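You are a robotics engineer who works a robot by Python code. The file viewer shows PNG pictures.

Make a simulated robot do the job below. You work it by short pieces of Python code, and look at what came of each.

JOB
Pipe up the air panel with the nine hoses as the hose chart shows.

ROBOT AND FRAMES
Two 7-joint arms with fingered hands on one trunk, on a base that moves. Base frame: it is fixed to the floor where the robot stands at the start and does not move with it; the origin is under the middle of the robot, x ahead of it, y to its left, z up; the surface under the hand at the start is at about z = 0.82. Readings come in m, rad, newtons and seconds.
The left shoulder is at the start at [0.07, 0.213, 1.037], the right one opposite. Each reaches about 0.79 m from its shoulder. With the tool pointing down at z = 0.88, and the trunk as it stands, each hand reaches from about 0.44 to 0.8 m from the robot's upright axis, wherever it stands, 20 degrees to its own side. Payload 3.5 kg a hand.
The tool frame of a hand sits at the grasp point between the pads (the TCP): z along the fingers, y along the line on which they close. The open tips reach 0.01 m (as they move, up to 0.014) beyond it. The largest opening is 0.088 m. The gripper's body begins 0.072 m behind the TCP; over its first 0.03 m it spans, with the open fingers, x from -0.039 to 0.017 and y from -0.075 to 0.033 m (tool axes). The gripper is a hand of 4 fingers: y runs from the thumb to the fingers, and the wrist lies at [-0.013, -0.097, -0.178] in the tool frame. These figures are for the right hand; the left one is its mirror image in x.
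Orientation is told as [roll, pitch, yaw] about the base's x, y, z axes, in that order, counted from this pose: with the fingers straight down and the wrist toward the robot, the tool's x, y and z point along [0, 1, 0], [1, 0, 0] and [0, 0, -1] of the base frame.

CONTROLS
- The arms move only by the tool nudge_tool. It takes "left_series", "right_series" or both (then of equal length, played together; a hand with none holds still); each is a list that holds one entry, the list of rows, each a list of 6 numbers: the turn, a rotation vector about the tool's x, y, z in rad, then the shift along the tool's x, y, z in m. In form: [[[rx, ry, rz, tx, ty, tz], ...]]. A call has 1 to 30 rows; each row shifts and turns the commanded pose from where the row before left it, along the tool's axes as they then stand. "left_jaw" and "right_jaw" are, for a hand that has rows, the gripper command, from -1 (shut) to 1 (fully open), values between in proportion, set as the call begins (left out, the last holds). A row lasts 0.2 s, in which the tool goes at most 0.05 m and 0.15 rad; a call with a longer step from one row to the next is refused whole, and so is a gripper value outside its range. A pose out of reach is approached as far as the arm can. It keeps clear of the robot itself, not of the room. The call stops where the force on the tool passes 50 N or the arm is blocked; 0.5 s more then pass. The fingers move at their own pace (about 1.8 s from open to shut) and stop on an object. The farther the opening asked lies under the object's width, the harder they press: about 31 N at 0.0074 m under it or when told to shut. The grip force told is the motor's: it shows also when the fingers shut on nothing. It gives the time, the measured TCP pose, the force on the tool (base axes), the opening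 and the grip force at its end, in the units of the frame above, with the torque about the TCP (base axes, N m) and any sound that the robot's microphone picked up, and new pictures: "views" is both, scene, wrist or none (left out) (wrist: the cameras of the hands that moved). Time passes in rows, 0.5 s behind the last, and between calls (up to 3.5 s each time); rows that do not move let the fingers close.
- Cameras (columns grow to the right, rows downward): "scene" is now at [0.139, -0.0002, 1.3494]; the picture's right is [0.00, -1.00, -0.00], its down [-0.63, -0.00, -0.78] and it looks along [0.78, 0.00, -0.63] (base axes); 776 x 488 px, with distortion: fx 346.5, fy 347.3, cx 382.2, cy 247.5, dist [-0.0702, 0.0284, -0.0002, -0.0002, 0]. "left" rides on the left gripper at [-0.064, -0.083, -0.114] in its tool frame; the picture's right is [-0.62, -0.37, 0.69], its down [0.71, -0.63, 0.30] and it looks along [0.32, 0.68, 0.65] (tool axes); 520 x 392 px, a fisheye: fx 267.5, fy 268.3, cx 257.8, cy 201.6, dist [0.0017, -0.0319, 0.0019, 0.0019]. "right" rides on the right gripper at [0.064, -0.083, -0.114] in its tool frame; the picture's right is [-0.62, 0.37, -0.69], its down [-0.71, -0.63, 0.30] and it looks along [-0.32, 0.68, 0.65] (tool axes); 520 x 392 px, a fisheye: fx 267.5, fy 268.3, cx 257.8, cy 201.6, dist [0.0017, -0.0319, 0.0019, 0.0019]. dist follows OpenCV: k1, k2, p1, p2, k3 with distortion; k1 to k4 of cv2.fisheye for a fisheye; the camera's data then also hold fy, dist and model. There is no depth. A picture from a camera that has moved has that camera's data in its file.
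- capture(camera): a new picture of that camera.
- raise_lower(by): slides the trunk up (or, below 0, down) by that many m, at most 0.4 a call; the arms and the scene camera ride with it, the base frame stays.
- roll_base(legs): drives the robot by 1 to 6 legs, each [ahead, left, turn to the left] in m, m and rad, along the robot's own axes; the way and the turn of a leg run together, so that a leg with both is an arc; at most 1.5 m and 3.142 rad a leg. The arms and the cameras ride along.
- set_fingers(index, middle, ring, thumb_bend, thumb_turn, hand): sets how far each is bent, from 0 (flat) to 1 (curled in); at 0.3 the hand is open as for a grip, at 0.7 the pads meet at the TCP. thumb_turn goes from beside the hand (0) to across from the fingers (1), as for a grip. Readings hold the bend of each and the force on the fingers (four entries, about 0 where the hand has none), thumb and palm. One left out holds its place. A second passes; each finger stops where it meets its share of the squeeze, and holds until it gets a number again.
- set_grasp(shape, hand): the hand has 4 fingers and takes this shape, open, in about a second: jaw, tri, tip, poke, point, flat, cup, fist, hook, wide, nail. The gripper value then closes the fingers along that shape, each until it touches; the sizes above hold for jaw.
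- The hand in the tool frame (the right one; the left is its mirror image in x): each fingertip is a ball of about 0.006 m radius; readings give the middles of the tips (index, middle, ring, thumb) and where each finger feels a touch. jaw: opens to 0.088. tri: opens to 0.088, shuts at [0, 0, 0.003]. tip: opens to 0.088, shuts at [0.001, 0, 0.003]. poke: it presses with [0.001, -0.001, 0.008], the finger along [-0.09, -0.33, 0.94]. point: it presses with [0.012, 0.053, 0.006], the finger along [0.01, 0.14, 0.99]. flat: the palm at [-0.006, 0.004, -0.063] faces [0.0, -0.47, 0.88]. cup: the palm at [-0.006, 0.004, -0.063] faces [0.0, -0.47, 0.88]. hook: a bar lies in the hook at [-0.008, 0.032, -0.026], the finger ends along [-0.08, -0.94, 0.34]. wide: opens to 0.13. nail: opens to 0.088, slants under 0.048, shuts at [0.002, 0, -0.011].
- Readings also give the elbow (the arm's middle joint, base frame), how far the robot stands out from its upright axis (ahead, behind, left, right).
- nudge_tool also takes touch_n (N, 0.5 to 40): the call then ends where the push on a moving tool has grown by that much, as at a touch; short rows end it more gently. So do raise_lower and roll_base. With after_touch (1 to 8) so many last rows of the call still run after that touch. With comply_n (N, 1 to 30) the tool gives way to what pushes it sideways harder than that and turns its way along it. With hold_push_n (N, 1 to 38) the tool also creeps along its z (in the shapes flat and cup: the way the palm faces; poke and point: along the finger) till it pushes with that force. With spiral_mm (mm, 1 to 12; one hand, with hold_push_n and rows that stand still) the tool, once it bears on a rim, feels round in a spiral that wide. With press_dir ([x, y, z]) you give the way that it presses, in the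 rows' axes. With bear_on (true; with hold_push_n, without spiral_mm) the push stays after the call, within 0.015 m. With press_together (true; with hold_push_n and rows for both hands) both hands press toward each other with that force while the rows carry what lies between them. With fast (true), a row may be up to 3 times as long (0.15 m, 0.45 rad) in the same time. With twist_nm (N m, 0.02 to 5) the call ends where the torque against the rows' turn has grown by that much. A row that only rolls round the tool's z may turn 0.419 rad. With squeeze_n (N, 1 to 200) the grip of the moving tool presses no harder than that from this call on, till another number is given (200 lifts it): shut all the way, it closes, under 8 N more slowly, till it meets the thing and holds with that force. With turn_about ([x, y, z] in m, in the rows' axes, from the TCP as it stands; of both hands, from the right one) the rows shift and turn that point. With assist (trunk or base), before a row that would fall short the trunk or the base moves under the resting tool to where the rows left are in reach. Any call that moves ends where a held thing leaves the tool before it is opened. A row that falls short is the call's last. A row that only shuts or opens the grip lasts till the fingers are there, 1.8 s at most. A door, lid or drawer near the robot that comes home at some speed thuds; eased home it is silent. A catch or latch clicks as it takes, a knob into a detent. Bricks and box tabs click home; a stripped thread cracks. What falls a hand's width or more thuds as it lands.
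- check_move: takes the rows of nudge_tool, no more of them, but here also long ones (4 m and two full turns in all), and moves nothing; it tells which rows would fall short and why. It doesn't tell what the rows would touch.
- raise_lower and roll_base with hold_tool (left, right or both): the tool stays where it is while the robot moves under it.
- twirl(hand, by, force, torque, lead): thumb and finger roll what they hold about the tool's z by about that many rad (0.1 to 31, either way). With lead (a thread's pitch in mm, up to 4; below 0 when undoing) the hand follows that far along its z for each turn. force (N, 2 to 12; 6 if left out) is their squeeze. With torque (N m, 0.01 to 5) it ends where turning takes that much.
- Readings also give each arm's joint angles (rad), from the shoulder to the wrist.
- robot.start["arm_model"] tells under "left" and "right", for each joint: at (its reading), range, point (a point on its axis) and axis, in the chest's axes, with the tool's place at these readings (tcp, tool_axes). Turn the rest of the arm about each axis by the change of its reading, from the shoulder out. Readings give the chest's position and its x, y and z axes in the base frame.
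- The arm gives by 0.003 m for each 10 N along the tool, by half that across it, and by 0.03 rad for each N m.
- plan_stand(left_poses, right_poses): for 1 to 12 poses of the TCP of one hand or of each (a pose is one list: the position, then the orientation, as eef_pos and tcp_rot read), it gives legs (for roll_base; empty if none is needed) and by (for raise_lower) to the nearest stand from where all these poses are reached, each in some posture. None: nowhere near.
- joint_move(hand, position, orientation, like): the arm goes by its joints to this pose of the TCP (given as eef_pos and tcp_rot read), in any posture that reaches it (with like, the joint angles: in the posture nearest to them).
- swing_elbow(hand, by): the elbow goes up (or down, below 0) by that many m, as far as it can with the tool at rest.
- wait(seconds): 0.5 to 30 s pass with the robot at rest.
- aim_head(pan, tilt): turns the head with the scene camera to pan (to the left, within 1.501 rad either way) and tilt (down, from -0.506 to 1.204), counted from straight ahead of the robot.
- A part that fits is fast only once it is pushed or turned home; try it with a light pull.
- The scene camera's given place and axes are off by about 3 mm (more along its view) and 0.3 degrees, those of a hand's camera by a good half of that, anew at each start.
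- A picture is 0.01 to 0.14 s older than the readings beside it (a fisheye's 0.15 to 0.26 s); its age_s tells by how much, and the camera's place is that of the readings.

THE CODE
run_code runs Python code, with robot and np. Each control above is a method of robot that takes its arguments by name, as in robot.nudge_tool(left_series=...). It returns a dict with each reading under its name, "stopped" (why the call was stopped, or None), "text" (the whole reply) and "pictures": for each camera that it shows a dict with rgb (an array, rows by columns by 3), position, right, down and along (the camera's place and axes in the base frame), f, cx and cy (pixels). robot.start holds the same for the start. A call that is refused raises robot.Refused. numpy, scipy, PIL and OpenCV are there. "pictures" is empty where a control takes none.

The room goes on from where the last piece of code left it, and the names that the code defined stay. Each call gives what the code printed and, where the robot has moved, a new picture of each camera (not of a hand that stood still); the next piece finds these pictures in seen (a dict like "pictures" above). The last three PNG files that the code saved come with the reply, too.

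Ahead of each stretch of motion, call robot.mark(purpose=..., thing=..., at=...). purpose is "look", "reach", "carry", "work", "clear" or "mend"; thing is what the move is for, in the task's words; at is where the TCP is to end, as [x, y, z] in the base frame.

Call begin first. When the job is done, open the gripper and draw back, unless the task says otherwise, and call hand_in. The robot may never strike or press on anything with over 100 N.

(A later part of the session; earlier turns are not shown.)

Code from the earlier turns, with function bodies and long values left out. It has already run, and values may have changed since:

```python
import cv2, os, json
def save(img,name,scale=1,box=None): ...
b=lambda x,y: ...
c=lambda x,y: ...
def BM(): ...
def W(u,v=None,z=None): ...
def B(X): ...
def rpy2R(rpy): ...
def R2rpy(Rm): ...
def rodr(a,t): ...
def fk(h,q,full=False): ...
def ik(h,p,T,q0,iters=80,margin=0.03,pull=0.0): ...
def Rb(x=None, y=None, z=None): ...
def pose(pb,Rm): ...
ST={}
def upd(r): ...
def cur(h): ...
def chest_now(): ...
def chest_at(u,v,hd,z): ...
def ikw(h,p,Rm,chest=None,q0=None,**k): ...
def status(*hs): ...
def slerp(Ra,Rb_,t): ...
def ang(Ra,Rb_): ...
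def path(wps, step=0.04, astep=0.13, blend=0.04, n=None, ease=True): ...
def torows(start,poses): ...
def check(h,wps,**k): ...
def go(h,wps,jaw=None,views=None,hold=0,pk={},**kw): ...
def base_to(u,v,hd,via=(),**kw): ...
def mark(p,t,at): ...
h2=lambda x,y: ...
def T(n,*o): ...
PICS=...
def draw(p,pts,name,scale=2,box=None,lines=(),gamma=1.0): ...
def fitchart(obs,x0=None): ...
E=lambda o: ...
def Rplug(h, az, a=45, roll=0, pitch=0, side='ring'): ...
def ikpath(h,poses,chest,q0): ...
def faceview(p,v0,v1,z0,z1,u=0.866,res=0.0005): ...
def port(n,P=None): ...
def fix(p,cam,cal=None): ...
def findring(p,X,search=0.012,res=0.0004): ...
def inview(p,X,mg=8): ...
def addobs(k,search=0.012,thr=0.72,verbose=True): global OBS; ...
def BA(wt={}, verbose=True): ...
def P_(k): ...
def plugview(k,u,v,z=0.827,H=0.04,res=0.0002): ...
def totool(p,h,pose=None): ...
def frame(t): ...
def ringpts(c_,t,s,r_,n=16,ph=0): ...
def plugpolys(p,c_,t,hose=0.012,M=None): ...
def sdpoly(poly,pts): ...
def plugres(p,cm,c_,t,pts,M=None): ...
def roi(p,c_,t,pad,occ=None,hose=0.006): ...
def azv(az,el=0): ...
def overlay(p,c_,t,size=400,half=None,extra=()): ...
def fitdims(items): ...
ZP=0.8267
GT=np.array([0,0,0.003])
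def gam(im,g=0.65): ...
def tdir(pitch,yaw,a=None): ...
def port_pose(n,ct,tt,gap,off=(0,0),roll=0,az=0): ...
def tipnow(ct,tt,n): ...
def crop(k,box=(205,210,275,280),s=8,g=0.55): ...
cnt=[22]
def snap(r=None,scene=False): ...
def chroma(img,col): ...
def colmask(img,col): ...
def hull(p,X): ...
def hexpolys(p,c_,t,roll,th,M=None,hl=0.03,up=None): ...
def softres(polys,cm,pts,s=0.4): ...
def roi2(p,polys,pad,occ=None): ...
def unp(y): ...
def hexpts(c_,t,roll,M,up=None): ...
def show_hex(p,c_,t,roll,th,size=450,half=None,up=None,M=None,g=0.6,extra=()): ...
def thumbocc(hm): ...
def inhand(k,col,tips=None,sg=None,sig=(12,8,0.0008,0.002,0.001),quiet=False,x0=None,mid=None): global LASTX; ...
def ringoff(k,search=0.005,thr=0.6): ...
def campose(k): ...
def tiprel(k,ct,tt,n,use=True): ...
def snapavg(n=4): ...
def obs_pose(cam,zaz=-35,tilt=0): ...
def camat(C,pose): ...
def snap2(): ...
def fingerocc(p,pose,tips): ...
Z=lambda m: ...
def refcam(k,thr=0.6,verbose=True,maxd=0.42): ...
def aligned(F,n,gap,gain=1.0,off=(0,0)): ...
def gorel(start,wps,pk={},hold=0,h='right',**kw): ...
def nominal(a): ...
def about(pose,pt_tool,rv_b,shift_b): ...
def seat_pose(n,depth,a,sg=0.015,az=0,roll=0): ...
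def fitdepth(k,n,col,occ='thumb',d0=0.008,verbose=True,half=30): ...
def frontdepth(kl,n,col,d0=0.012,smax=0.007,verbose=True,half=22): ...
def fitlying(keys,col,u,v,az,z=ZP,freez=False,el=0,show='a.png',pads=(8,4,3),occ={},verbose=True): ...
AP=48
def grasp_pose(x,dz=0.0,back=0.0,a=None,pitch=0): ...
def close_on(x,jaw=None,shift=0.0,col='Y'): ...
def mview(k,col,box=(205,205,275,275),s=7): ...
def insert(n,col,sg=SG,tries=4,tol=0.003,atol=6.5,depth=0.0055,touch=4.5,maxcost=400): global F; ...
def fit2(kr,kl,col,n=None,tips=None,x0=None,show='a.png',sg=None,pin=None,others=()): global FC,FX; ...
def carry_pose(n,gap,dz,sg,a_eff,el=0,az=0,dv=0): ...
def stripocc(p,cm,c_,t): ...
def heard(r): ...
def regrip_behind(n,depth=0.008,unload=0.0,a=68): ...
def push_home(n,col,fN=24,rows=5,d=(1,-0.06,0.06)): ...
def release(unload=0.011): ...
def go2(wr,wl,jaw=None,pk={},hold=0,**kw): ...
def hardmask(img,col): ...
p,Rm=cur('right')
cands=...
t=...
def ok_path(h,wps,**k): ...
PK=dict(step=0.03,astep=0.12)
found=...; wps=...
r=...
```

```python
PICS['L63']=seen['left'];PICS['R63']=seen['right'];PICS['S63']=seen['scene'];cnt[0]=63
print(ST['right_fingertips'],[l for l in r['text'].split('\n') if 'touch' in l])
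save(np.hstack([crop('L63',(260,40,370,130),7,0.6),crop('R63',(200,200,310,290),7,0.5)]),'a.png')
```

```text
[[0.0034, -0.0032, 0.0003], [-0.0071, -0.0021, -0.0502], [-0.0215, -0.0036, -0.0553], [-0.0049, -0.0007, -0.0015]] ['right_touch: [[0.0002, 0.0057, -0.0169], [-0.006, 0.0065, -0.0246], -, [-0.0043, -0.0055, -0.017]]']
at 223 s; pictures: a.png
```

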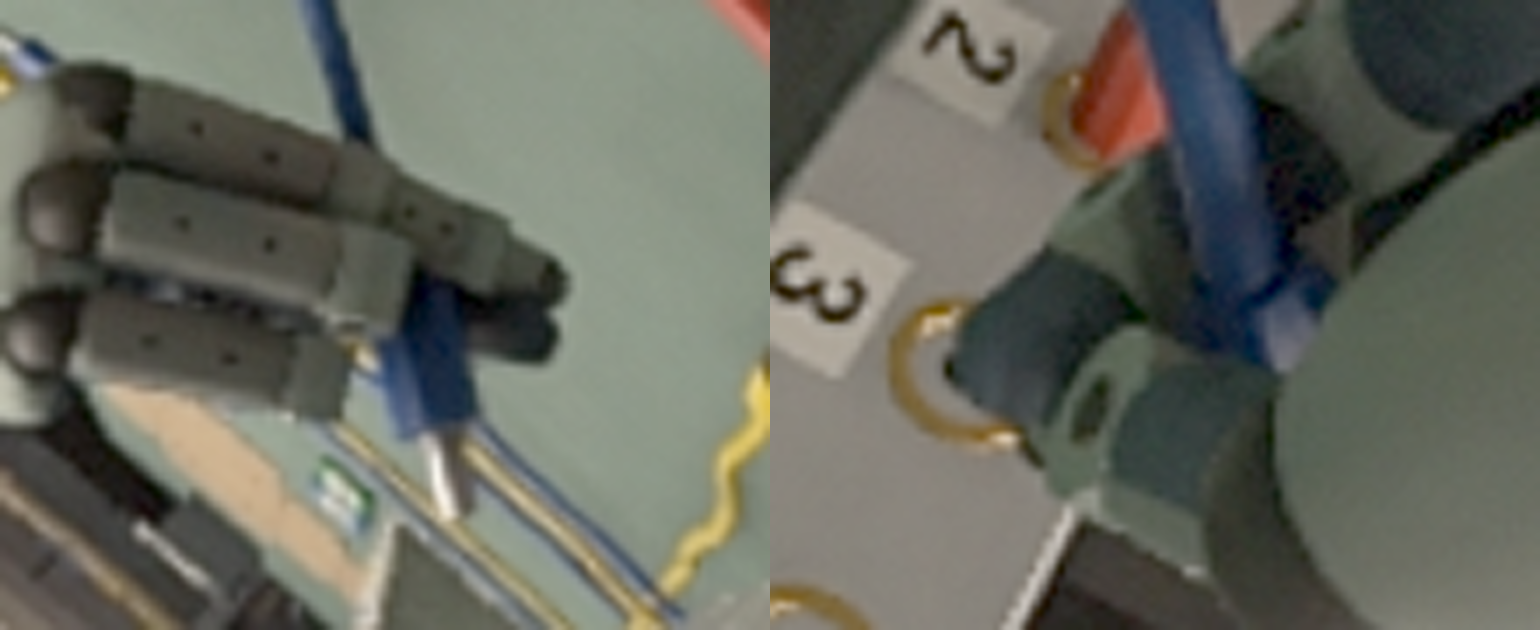

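```python
import inspect
for c in ['scene','left','right']:
    r=robot.capture(camera=c)
    p=r['pictures'][c]
    from PIL import Image
    Image.fromarray(p['rgb']).resize((p['rgb'].shape[1]*2,p['rgb'].shape[0]*2),Image.LANCZOS).save(f'/tmp/now_{c}.png')
print(r['text'])
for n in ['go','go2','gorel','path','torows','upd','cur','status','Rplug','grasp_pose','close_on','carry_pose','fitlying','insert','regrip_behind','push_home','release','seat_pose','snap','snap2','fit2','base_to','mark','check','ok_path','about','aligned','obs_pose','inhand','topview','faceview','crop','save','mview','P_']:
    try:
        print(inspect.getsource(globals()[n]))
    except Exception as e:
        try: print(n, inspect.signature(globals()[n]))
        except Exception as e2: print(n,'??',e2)
```

```text
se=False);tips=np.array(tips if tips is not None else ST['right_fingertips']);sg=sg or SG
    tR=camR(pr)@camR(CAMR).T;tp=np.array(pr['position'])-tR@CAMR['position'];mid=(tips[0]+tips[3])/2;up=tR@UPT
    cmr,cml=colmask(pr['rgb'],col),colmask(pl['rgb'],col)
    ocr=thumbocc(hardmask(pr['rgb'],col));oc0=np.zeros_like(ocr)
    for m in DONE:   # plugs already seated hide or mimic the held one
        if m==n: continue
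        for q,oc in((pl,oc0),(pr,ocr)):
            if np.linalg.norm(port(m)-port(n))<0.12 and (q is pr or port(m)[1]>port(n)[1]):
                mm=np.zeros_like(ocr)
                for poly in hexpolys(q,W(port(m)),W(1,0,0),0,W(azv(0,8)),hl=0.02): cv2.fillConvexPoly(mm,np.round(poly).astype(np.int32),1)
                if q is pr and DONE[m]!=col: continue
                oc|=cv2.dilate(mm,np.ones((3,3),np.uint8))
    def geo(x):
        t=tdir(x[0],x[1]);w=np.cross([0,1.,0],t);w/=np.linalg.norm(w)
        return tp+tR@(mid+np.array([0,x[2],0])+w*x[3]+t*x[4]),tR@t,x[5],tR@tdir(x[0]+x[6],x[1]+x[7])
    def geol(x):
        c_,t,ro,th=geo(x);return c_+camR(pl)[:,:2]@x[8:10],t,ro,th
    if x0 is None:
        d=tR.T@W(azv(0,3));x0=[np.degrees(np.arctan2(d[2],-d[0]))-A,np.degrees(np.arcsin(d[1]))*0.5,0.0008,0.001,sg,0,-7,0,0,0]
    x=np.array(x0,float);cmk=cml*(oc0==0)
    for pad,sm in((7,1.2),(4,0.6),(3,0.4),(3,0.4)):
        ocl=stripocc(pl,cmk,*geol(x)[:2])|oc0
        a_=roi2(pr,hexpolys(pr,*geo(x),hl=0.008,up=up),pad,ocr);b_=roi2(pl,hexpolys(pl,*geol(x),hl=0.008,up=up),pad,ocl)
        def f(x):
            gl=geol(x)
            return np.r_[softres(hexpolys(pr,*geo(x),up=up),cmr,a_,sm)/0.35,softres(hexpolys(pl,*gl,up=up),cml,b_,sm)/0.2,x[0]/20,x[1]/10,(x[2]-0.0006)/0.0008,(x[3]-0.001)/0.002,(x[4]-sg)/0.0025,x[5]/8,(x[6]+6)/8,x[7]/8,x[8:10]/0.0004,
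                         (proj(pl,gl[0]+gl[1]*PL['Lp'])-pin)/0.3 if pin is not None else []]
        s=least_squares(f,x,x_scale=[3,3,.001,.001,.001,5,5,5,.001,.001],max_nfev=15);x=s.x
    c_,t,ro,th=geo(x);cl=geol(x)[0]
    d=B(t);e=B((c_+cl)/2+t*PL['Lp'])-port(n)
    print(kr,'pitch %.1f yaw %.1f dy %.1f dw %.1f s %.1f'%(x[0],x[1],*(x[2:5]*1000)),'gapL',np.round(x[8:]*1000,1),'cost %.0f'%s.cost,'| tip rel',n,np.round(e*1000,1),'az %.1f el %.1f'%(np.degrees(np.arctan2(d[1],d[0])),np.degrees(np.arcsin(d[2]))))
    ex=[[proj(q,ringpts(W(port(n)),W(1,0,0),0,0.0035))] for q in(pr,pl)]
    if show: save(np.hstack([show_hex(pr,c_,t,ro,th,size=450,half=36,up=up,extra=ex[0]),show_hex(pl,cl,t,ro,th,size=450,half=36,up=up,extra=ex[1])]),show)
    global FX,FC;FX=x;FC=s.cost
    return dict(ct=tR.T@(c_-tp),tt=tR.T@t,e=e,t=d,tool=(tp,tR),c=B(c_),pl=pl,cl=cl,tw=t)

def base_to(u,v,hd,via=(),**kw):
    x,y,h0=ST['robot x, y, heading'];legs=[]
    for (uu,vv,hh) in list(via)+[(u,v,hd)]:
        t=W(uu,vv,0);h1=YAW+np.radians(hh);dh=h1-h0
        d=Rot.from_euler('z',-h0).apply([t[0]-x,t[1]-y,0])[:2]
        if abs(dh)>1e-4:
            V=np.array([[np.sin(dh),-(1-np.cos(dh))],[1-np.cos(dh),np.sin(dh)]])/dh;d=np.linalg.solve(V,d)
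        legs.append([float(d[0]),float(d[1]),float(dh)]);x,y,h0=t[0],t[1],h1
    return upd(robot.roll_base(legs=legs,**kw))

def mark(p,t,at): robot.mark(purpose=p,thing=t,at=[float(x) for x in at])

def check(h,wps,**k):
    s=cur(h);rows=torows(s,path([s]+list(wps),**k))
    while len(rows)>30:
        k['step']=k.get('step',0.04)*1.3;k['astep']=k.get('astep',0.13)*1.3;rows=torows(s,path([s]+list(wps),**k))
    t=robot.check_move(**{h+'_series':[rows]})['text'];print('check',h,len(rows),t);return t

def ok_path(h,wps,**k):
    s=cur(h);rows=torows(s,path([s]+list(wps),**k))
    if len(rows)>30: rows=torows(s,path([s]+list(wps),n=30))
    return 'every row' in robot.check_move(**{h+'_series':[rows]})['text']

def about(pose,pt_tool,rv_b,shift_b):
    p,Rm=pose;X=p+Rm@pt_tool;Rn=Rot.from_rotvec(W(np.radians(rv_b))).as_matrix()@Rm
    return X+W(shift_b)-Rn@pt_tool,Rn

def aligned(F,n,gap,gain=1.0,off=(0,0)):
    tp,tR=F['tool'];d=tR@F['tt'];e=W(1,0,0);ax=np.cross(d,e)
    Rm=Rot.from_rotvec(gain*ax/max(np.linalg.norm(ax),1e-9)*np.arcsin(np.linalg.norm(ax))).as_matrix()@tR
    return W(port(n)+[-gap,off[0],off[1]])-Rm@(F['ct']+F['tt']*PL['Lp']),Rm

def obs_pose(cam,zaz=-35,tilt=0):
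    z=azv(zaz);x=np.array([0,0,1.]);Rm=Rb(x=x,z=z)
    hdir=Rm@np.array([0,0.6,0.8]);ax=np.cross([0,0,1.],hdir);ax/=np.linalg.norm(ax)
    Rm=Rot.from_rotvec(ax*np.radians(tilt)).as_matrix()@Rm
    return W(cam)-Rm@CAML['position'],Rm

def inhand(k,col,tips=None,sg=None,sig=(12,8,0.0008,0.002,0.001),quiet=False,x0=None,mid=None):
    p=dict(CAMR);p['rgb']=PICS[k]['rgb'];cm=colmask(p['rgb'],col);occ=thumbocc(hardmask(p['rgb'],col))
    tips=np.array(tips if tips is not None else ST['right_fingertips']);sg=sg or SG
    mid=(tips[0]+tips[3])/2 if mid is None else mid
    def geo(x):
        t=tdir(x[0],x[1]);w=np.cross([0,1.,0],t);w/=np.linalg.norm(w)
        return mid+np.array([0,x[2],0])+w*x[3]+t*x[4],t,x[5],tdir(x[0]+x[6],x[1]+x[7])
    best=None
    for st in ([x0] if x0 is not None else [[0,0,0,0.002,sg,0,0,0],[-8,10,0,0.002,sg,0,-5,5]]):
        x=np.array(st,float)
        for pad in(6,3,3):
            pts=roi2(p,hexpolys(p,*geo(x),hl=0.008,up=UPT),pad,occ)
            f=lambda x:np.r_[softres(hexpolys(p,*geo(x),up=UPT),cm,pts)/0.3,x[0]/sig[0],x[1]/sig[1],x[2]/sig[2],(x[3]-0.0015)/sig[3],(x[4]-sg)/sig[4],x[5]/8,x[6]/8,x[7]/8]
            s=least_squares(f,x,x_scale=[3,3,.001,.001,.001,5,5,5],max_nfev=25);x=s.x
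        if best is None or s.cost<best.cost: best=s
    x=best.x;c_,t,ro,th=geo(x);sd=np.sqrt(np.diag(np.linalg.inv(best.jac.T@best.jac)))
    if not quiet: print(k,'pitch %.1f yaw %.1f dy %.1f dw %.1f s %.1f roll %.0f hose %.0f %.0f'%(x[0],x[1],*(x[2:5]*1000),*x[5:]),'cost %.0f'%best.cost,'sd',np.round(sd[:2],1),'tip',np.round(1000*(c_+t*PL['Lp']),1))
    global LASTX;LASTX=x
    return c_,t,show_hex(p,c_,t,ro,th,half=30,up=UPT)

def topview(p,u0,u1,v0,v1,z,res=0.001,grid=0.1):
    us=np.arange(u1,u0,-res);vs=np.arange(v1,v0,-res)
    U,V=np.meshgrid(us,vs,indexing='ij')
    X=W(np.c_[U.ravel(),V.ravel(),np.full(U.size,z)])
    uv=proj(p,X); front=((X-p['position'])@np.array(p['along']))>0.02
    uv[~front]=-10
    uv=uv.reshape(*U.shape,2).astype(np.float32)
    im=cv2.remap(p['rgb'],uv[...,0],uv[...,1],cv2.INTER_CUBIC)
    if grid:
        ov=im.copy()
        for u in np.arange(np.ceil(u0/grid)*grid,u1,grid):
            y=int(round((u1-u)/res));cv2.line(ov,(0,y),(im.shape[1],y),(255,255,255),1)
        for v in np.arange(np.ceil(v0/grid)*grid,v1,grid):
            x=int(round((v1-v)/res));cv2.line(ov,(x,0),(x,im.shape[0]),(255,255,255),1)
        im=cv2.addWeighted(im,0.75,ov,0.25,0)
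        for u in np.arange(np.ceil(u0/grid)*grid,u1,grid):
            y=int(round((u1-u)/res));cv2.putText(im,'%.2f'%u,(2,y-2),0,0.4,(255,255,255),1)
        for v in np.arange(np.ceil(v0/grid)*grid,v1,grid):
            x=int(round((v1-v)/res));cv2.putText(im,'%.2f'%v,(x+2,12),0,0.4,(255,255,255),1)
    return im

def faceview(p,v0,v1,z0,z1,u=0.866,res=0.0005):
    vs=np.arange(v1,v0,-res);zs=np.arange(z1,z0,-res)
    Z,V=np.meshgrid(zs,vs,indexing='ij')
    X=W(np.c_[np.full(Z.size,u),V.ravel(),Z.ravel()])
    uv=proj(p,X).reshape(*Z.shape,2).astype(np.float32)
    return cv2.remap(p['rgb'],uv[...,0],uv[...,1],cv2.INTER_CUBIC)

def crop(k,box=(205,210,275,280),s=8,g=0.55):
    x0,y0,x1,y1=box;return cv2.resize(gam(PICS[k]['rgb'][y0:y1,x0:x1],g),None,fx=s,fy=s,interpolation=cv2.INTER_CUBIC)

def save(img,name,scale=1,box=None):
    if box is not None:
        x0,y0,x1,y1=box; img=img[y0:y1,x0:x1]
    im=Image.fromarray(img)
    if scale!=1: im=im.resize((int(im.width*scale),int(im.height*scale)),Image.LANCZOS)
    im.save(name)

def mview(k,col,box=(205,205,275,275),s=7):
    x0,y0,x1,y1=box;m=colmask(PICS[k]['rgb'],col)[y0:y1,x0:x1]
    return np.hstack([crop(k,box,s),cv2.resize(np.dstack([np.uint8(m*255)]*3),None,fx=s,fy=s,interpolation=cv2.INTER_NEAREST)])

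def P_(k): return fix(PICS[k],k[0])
at 226 s; pictures: now_scene.png, now_left.png, now_right.png
```

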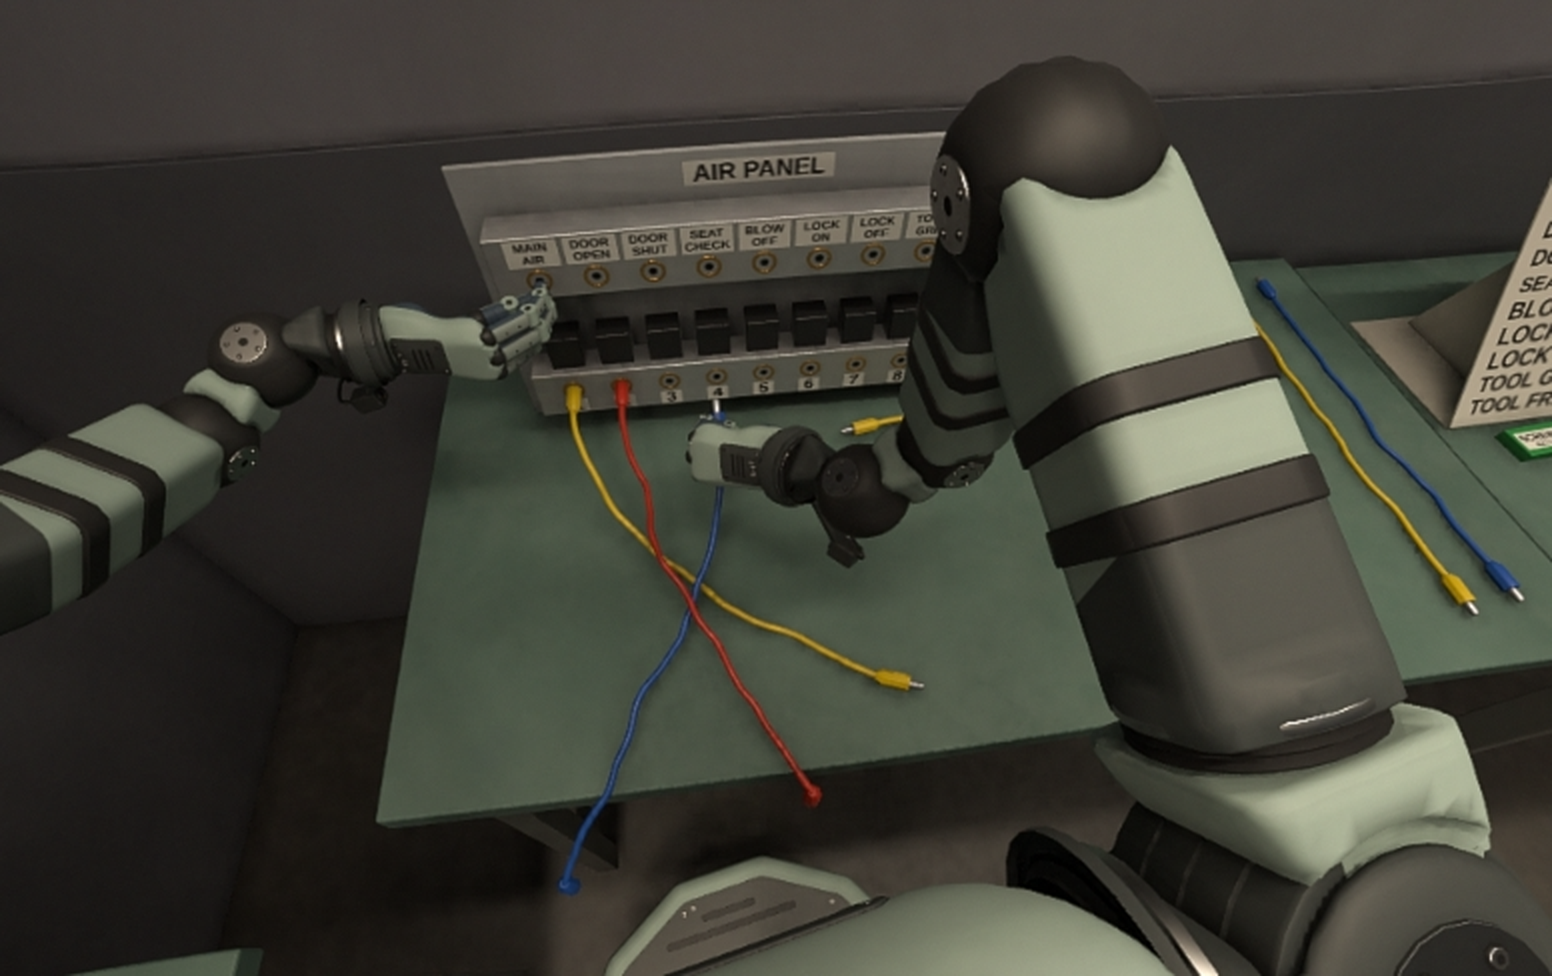

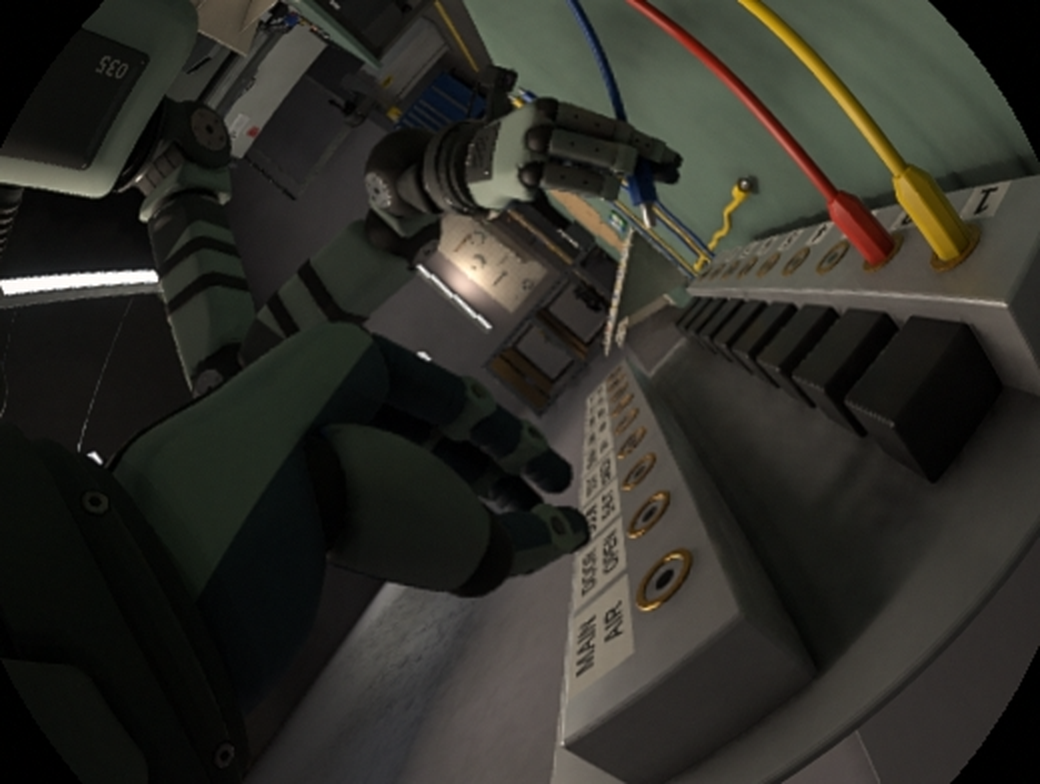

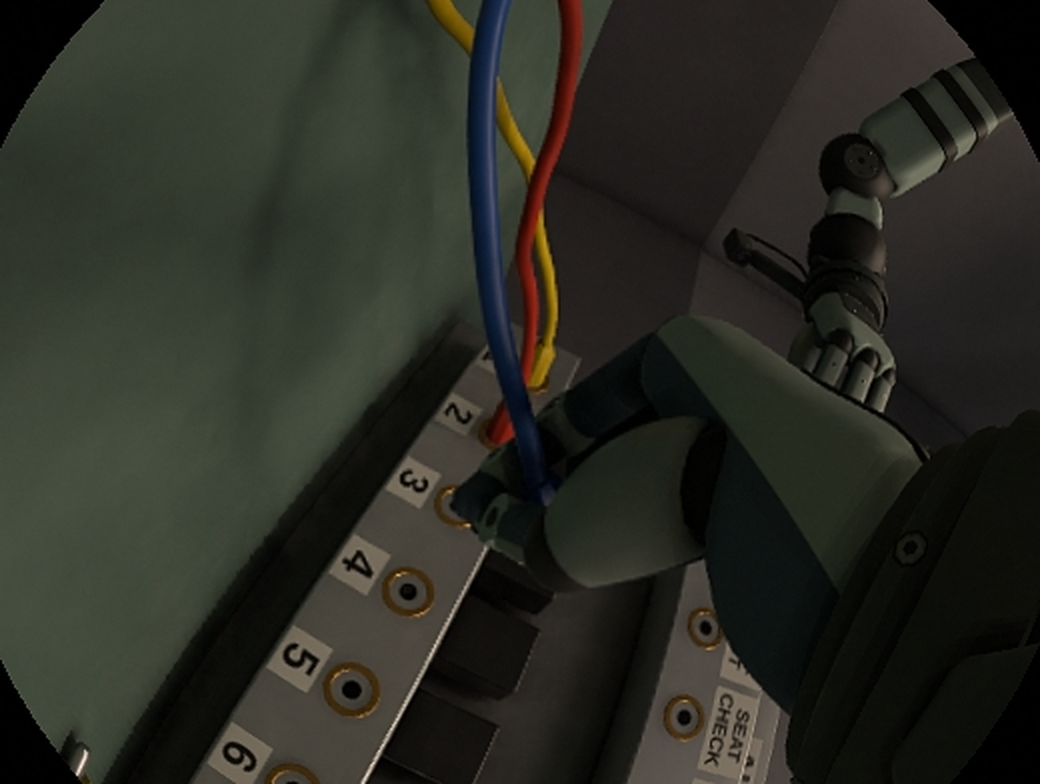

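```python
print(GT)
Rm=Rplug('right',0,48)
p1=W(0.797,0.462,0.8285)-Rm@GT
mark('mend','blue hose for port 3: set the plug down to grip it anew',p1)
r=go('right',[(p1,Rm)],pk=dict(step=0.022),hold=1);status('right')
r=upd(robot.nudge_tool(right_series=[[[0.]*6]*3],right_jaw=-0.35))
status('right');print(ST['right_fingertips'],ST['right_touch'])
kr,kl=snap2()
save(np.hstack([crop(kr,(160,160,340,340),4),crop(kl,(260,10,440,190),4)]),'a.png')
```

```text
[0.    0.    0.003]
t 228.0 stopped None | base [0.2205 0.4681] hd 10.1 chest z 1.142
  right p [0.7948 0.4635 0.8315] F [ 0.3 -0.   0.4] T [ 0.01 -0.01 -0.01] w 0.0018 g 9.1 ff [1.5, 0.0, 0.0, 0.1, 1.4, 0.0] 
    q [1.976, -0.023, -0.08, 1.831, -0.744, 0.658, -1.874] elbow [0.6052 0.3294 1.2316]
  >> right joints allow a turn about the tool's z of: [2.967, -0.873]
t 229.8 stopped None | base [0.2205 0.4681] hd 10.1 chest z 1.142
  right p [0.7949 0.4634 0.8314] F [-0.4  0.5 -0.7] T [-0.01 -0.01 -0.02] w 0.0263 g 0.1 ff [0.0, 0.0, 0.1, 0.0, 0.0, 0.0] 
    q [1.974, -0.021, -0.08, 1.831, -0.744, 0.658, -1.876] elbow [0.6052 0.3294 1.2316]
  >> right joints allow a turn about the tool's z of: [2.967, -0.873]
[[-0.0003, 0.0203, 0.0037], [-0.0075, -0.0027, -0.0403], [-0.0207, -0.0066, -0.0466], [-0.0011, -0.0214, 0.0038]] [[-0.001, 0.0051, -0.016], None, None, [-0.0046, -0.004, -0.017]]
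at 230 s; pictures: scene, right, a.png
```

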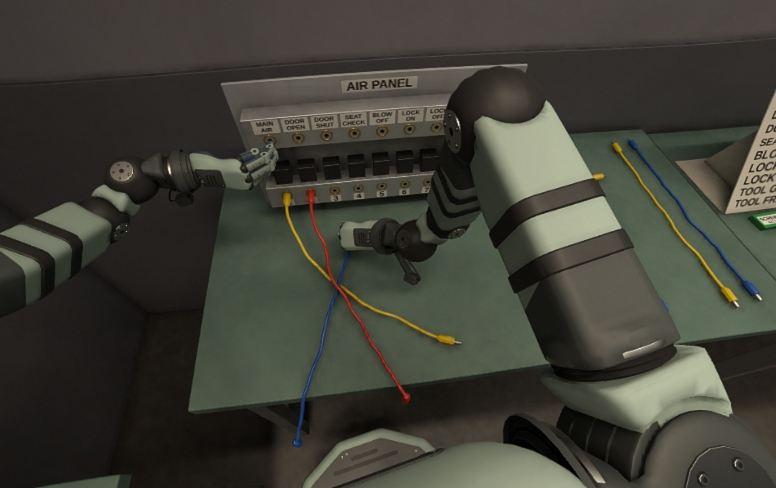

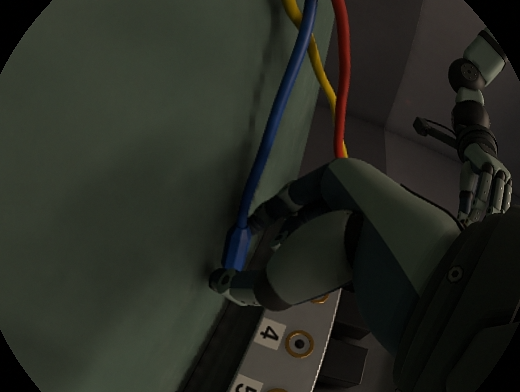

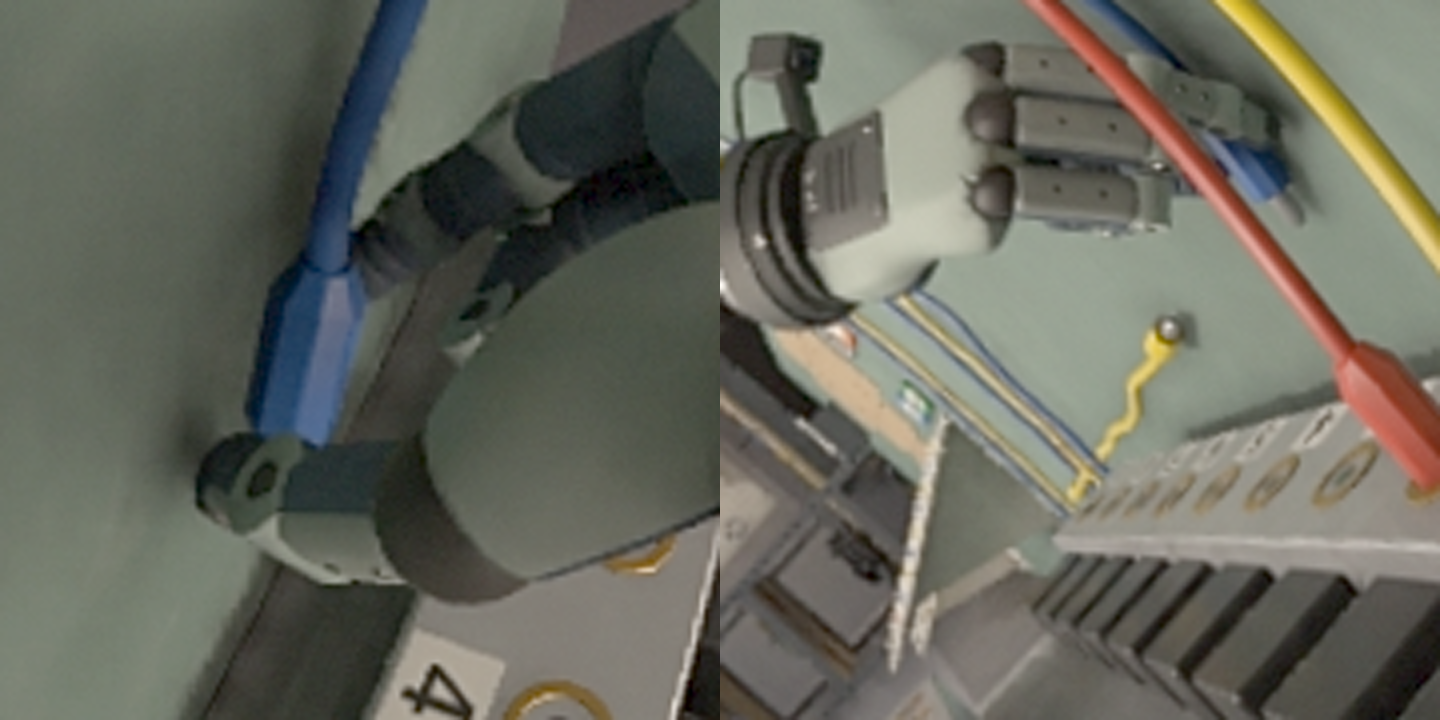

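```python
ocr=thumbocc(hardmask(PICS[kr]['rgb'],'B'))
x=fitlying([kr],'B',0.812,0.462,0,occ={kr:ocr},show='a.png')
x2=fitlying([kr],'B',x[0],x[1],x[2],freez=True,occ={kr:ocr},show='b.png')
pl=P_(kl);c_=W(x[0],x[1],x[3]);save(show_hex(pl,c_,W(azv(x[2],x[4])),0,W(azv(x[2],0)),size=400),'c.png')
```

```text
plug [  0.8136   0.4617 -25.0635   0.8248   0.9596   4.6194   6.1407] cost 111
plug [  0.8155   0.4625 -28.2095   0.8244   1.6026   7.7077   5.9313] cost 83
at 230 s; pictures: a.png, b.png, c.png
```

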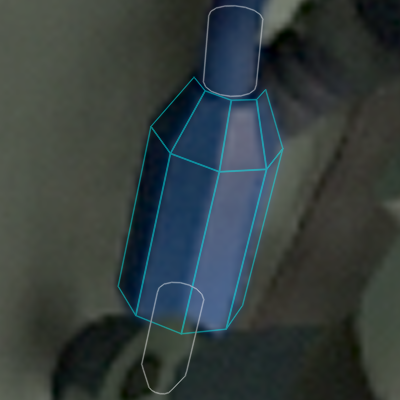

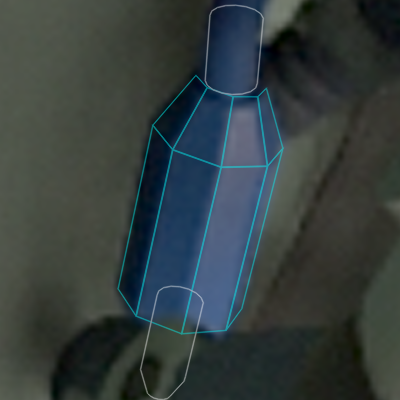

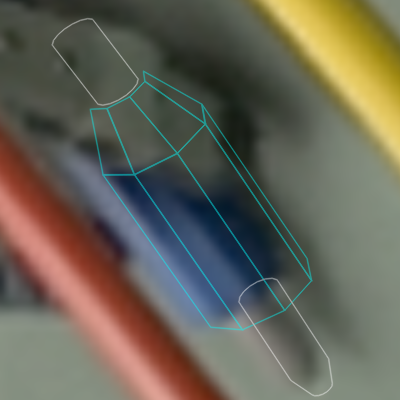

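```python
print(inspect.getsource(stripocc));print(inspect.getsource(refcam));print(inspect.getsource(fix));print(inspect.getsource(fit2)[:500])
pl=P_(kl);cm=colmask(pl['rgb'],'B')
ocl=stripocc(pl,cm,W(0.812,0.461,ZP),W(azv(-20,0)))|cv2.dilate(hardmask(pl['rgb'],'R').astype(np.uint8),np.ones((3,3),np.uint8))
x=fitlying([kr,kl],'B',0.812,0.461,-20,freez=True,occ={kr:ocr,kl:ocl},show='a.png')
print('rear',np.array([x[0],x[1],x[3]])-azv(x[2],x[4])*0.03)
```

```text
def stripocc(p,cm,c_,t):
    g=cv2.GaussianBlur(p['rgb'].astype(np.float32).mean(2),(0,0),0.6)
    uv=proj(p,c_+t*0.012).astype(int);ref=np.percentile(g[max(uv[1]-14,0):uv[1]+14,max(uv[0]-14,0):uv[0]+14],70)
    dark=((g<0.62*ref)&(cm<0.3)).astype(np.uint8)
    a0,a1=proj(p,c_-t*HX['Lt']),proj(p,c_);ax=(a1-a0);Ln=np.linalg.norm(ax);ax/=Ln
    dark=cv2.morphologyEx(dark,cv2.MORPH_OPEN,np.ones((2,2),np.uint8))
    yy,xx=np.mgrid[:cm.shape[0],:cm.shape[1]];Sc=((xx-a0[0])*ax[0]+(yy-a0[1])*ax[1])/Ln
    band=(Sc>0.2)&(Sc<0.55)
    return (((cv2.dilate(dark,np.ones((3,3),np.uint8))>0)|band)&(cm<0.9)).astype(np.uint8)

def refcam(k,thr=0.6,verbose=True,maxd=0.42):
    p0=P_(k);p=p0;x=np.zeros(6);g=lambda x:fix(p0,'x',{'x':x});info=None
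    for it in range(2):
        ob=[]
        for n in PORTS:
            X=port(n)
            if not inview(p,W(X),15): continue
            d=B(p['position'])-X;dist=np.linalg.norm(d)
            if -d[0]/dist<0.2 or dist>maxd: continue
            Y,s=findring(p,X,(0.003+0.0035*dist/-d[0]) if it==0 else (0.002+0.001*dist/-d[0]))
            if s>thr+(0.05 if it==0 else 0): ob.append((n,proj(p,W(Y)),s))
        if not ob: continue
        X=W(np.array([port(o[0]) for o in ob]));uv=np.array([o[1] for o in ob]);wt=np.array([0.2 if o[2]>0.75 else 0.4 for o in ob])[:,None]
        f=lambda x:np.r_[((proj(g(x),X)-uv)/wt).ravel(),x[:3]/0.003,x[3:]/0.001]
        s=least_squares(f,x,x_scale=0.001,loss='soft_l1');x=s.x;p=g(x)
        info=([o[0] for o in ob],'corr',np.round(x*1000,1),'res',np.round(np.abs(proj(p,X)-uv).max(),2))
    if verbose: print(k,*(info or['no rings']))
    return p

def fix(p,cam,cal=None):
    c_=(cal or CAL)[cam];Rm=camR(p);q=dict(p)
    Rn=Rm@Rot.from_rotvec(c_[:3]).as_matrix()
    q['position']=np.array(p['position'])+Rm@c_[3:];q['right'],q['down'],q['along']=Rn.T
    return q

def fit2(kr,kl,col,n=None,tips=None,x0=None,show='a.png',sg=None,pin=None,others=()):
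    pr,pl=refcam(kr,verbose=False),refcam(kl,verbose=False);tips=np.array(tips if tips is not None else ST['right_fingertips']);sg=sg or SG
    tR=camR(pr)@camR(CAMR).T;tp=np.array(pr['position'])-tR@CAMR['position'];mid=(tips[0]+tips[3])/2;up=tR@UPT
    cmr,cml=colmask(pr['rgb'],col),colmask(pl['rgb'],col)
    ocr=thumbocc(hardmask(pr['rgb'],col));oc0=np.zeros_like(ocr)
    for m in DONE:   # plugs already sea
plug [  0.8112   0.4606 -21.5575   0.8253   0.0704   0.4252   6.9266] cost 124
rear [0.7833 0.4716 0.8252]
at 230 s; pictures: a.png
```

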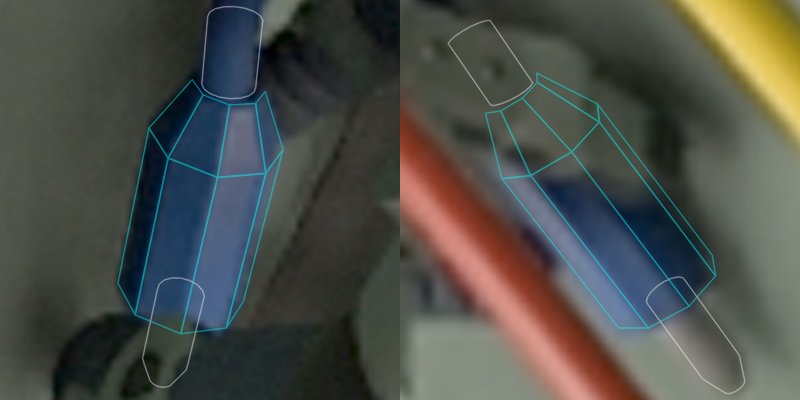

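```python
SB=0.0315
def gpose(x,dz=0.0,sg=SB,a=50,back=0.0,pitch=0,roll=0,zoff=0.0):
    Rm=Rplug('right',x[2],a,pitch=x[4]+pitch,roll=roll);g=np.array([x[0],x[1],x[3]+zoff+dz])-azv(x[2],x[4])*(sg+back)
    return W(g)-Rm@GT,Rm
def shut():
    r=upd(robot.nudge_tool(right_series=[[[0.]*6]],right_jaw=-1,squeeze_n=SQ))
    status('right');print(ST['right_fingertips'],ST['right_touch']);return r
SQ=20
x[3:5]=ZP,0
gp=gpose(x,zoff=-0.0002)
mark('mend','blue hose for port 3: grip it anew behind the plug',gp[0])
r=go('right',[gp],pk=dict(step=0.01,astep=0.12),jaw=-0.6,hold=1);status('right');print('aim',B(gp[0]))
kr,kl=snap2()
x1=fitlying([kr],'B',x[0],x[1],x[2],z=0.8255,occ={kr:thumbocc(hardmask(PICS[kr]['rgb'],'B'))},show='b.png')
tp,tR=cur('right');print('rear in tool',tR.T@(W(np.array([x1[0],x1[1],x1[3]])-azv(x1[2],x1[4])*SB)-tp),ST['right_fingertips'])
save(np.hstack([crop(kr,(160,160,340,340),4),crop(kl,(260,10,440,190),4)]),'a.png')
```

```text
t 232.0 stopped None | base [0.2205 0.4681] hd 10.1 chest z 1.142
  right p [0.78   0.4721 0.8276] F [-1.3 -0.   2.3] T [ 0.05 -0.    0.  ] w 0.0162 g 0.9 ff [3.1, 0.1, 0.1, 0.0, 1.2, 0.1] 
    q [1.974, -0.016, 0.349, 1.929, 0.171, 0.965, -1.267] elbow [0.6014 0.3385 1.2329]
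  >> right joints allow a turn about the tool's z of: [1.571, -1.222]
aim [0.7798 0.473  0.8284]
plug [ 0.8208  0.475   3.6908  0.825   0.4031 -1.4325 -6.2756] cost 88
rear in tool [-0.0033  0.0042  0.0083] [[0.0, 0.0125, 0.0028], [-0.0067, -0.0033, -0.0458], [-0.0216, -0.005, -0.0528], [-0.0001, -0.0121, 0.0023]]
at 232 s; pictures: scene, right, b.png, a.png
```

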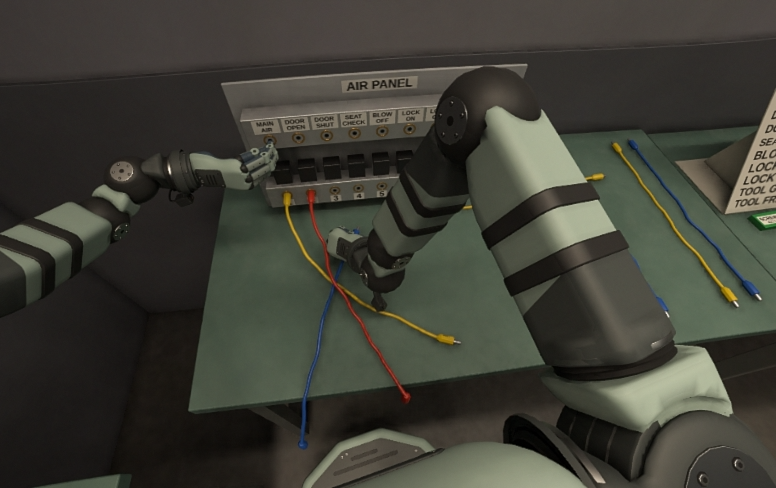

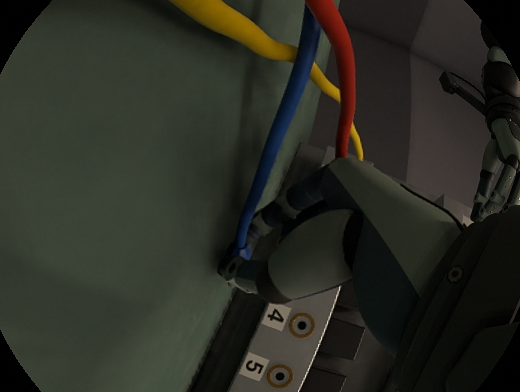

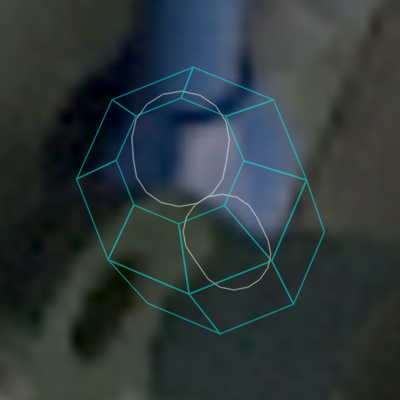

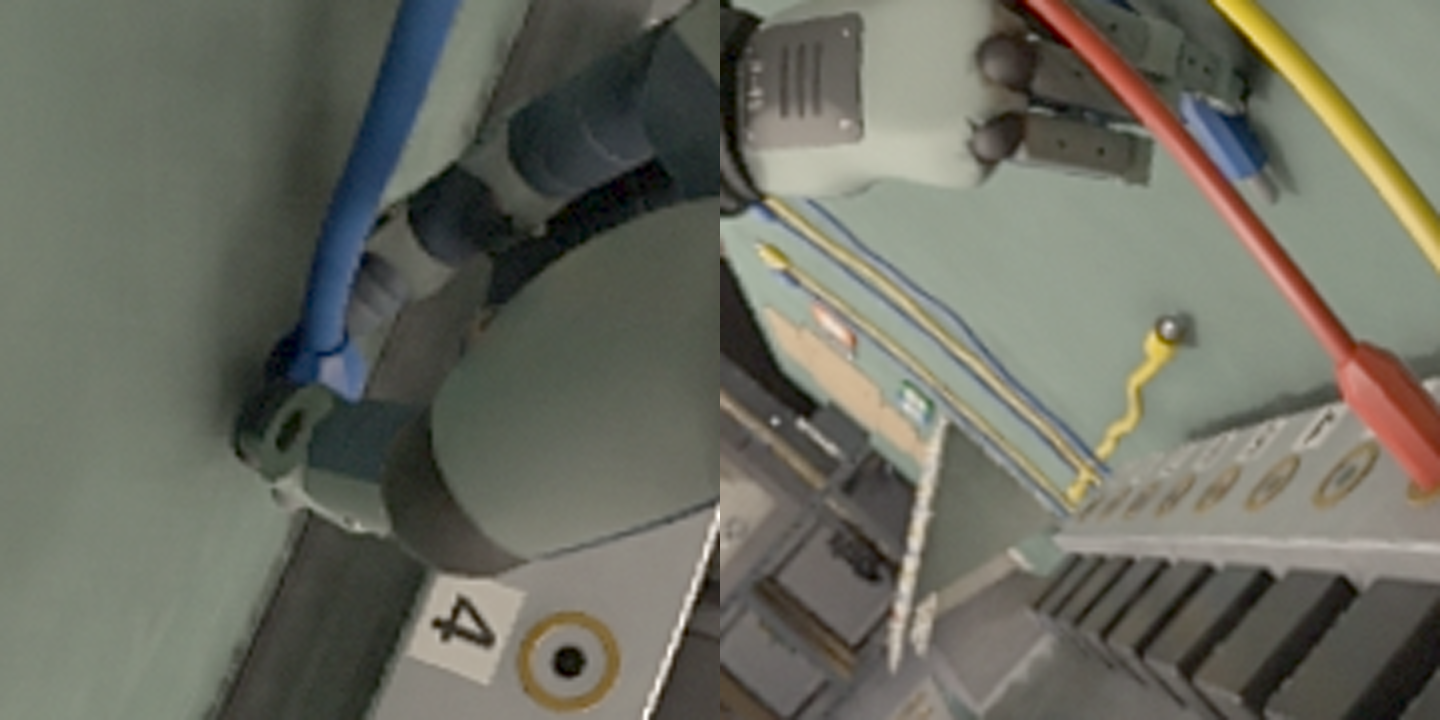

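```python
r=shut()
kr,kl=snap2();im0=np.hstack([crop(kr,(190,200,290,300),5),crop(kl,(340,0,440,100),5)])
cp=carry_pose('L3',0.010,0.0,SB,50)
mark('carry','blue hose plug to port 3',cp[0])
s0=cur('right')
r=go('right',[(s0[0]+W(0.003,0.003,0.02),s0[1]),(cp[0]+W(-0.008,0,0),cp[1]),cp],pk=dict(step=0.02,astep=0.1,blend=0.02),hold=2);status('right');print(ST['right_fingertips'],ST['right_touch'])
kr,kl=snap2()
save(np.vstack([im0,np.hstack([crop(kr,(190,200,290,300),5),crop(kl,(330,60,430,160),5)])]),'b.png')
F=fit2(kr,kl,'B','L3',sg=SB)
```

```text
t 235.5 stopped None | base [0.2205 0.4681] hd 10.2 chest z 1.142
  right p [0.78   0.4726 0.8278] F [0.2 1.1 2.1] T [ 0.01 -0.06  0.03] w 0.0105 g 20.4 ff [12.2, 0.0, 0.1, 0.0, 10.2, 0.0] 
    q [1.974, -0.016, 0.349, 1.929, 0.169, 0.965, -1.269] elbow [0.6014 0.3385 1.2329]
  >> right joints allow a turn about the tool's z of: [1.571, -1.222]
[[0.0012, 0.0088, 0.002], [-0.0075, -0.0028, -0.0456], [-0.021, -0.0066, -0.0517], [-0.0003, -0.0072, 0.0008]] [[0.0002, 0.0072, 0.0041], None, None, [-0.0008, -0.0036, 0.0031]]
t 237.8 stopped None | base [0.2205 0.4681] hd 10.1 chest z 1.1432
  right p [0.8104 0.4997 0.891 ] F [ 0.1  0.2 -0.3] T [ 0.   -0.02 -0.01] w 0.0076 g 9.3 ff [0.3, 0.0, 0.0, 0.1, 0.7, 0.0] 
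    q [2.145, -0.002, 0.093, 1.857, -0.506, 0.578, -1.77] elbow [0.584  0.3217 1.2782]
  >> right joints allow a turn about the tool's z of: [2.443, -0.873]
[[0.002, 0.0076, 0.0029], [-0.0082, -0.0024, -0.0501], [-0.0217, -0.0028, -0.0559], [0.0018, -0.0072, 0.0023]] [[0.001, 0.0065, 0.003], None, None, [0.0, -0.0043, 0.0027]]
R67 pitch 1.2 yaw -5.5 dy 1.1 dw -0.3 s 29.6 gapL [-0.1  0.6] cost 39 | tip rel L3 [-14.7  -0.8   6.2] az -5.6 el 8.7
at 238 s; pictures: scene, right, b.png, a.png
```

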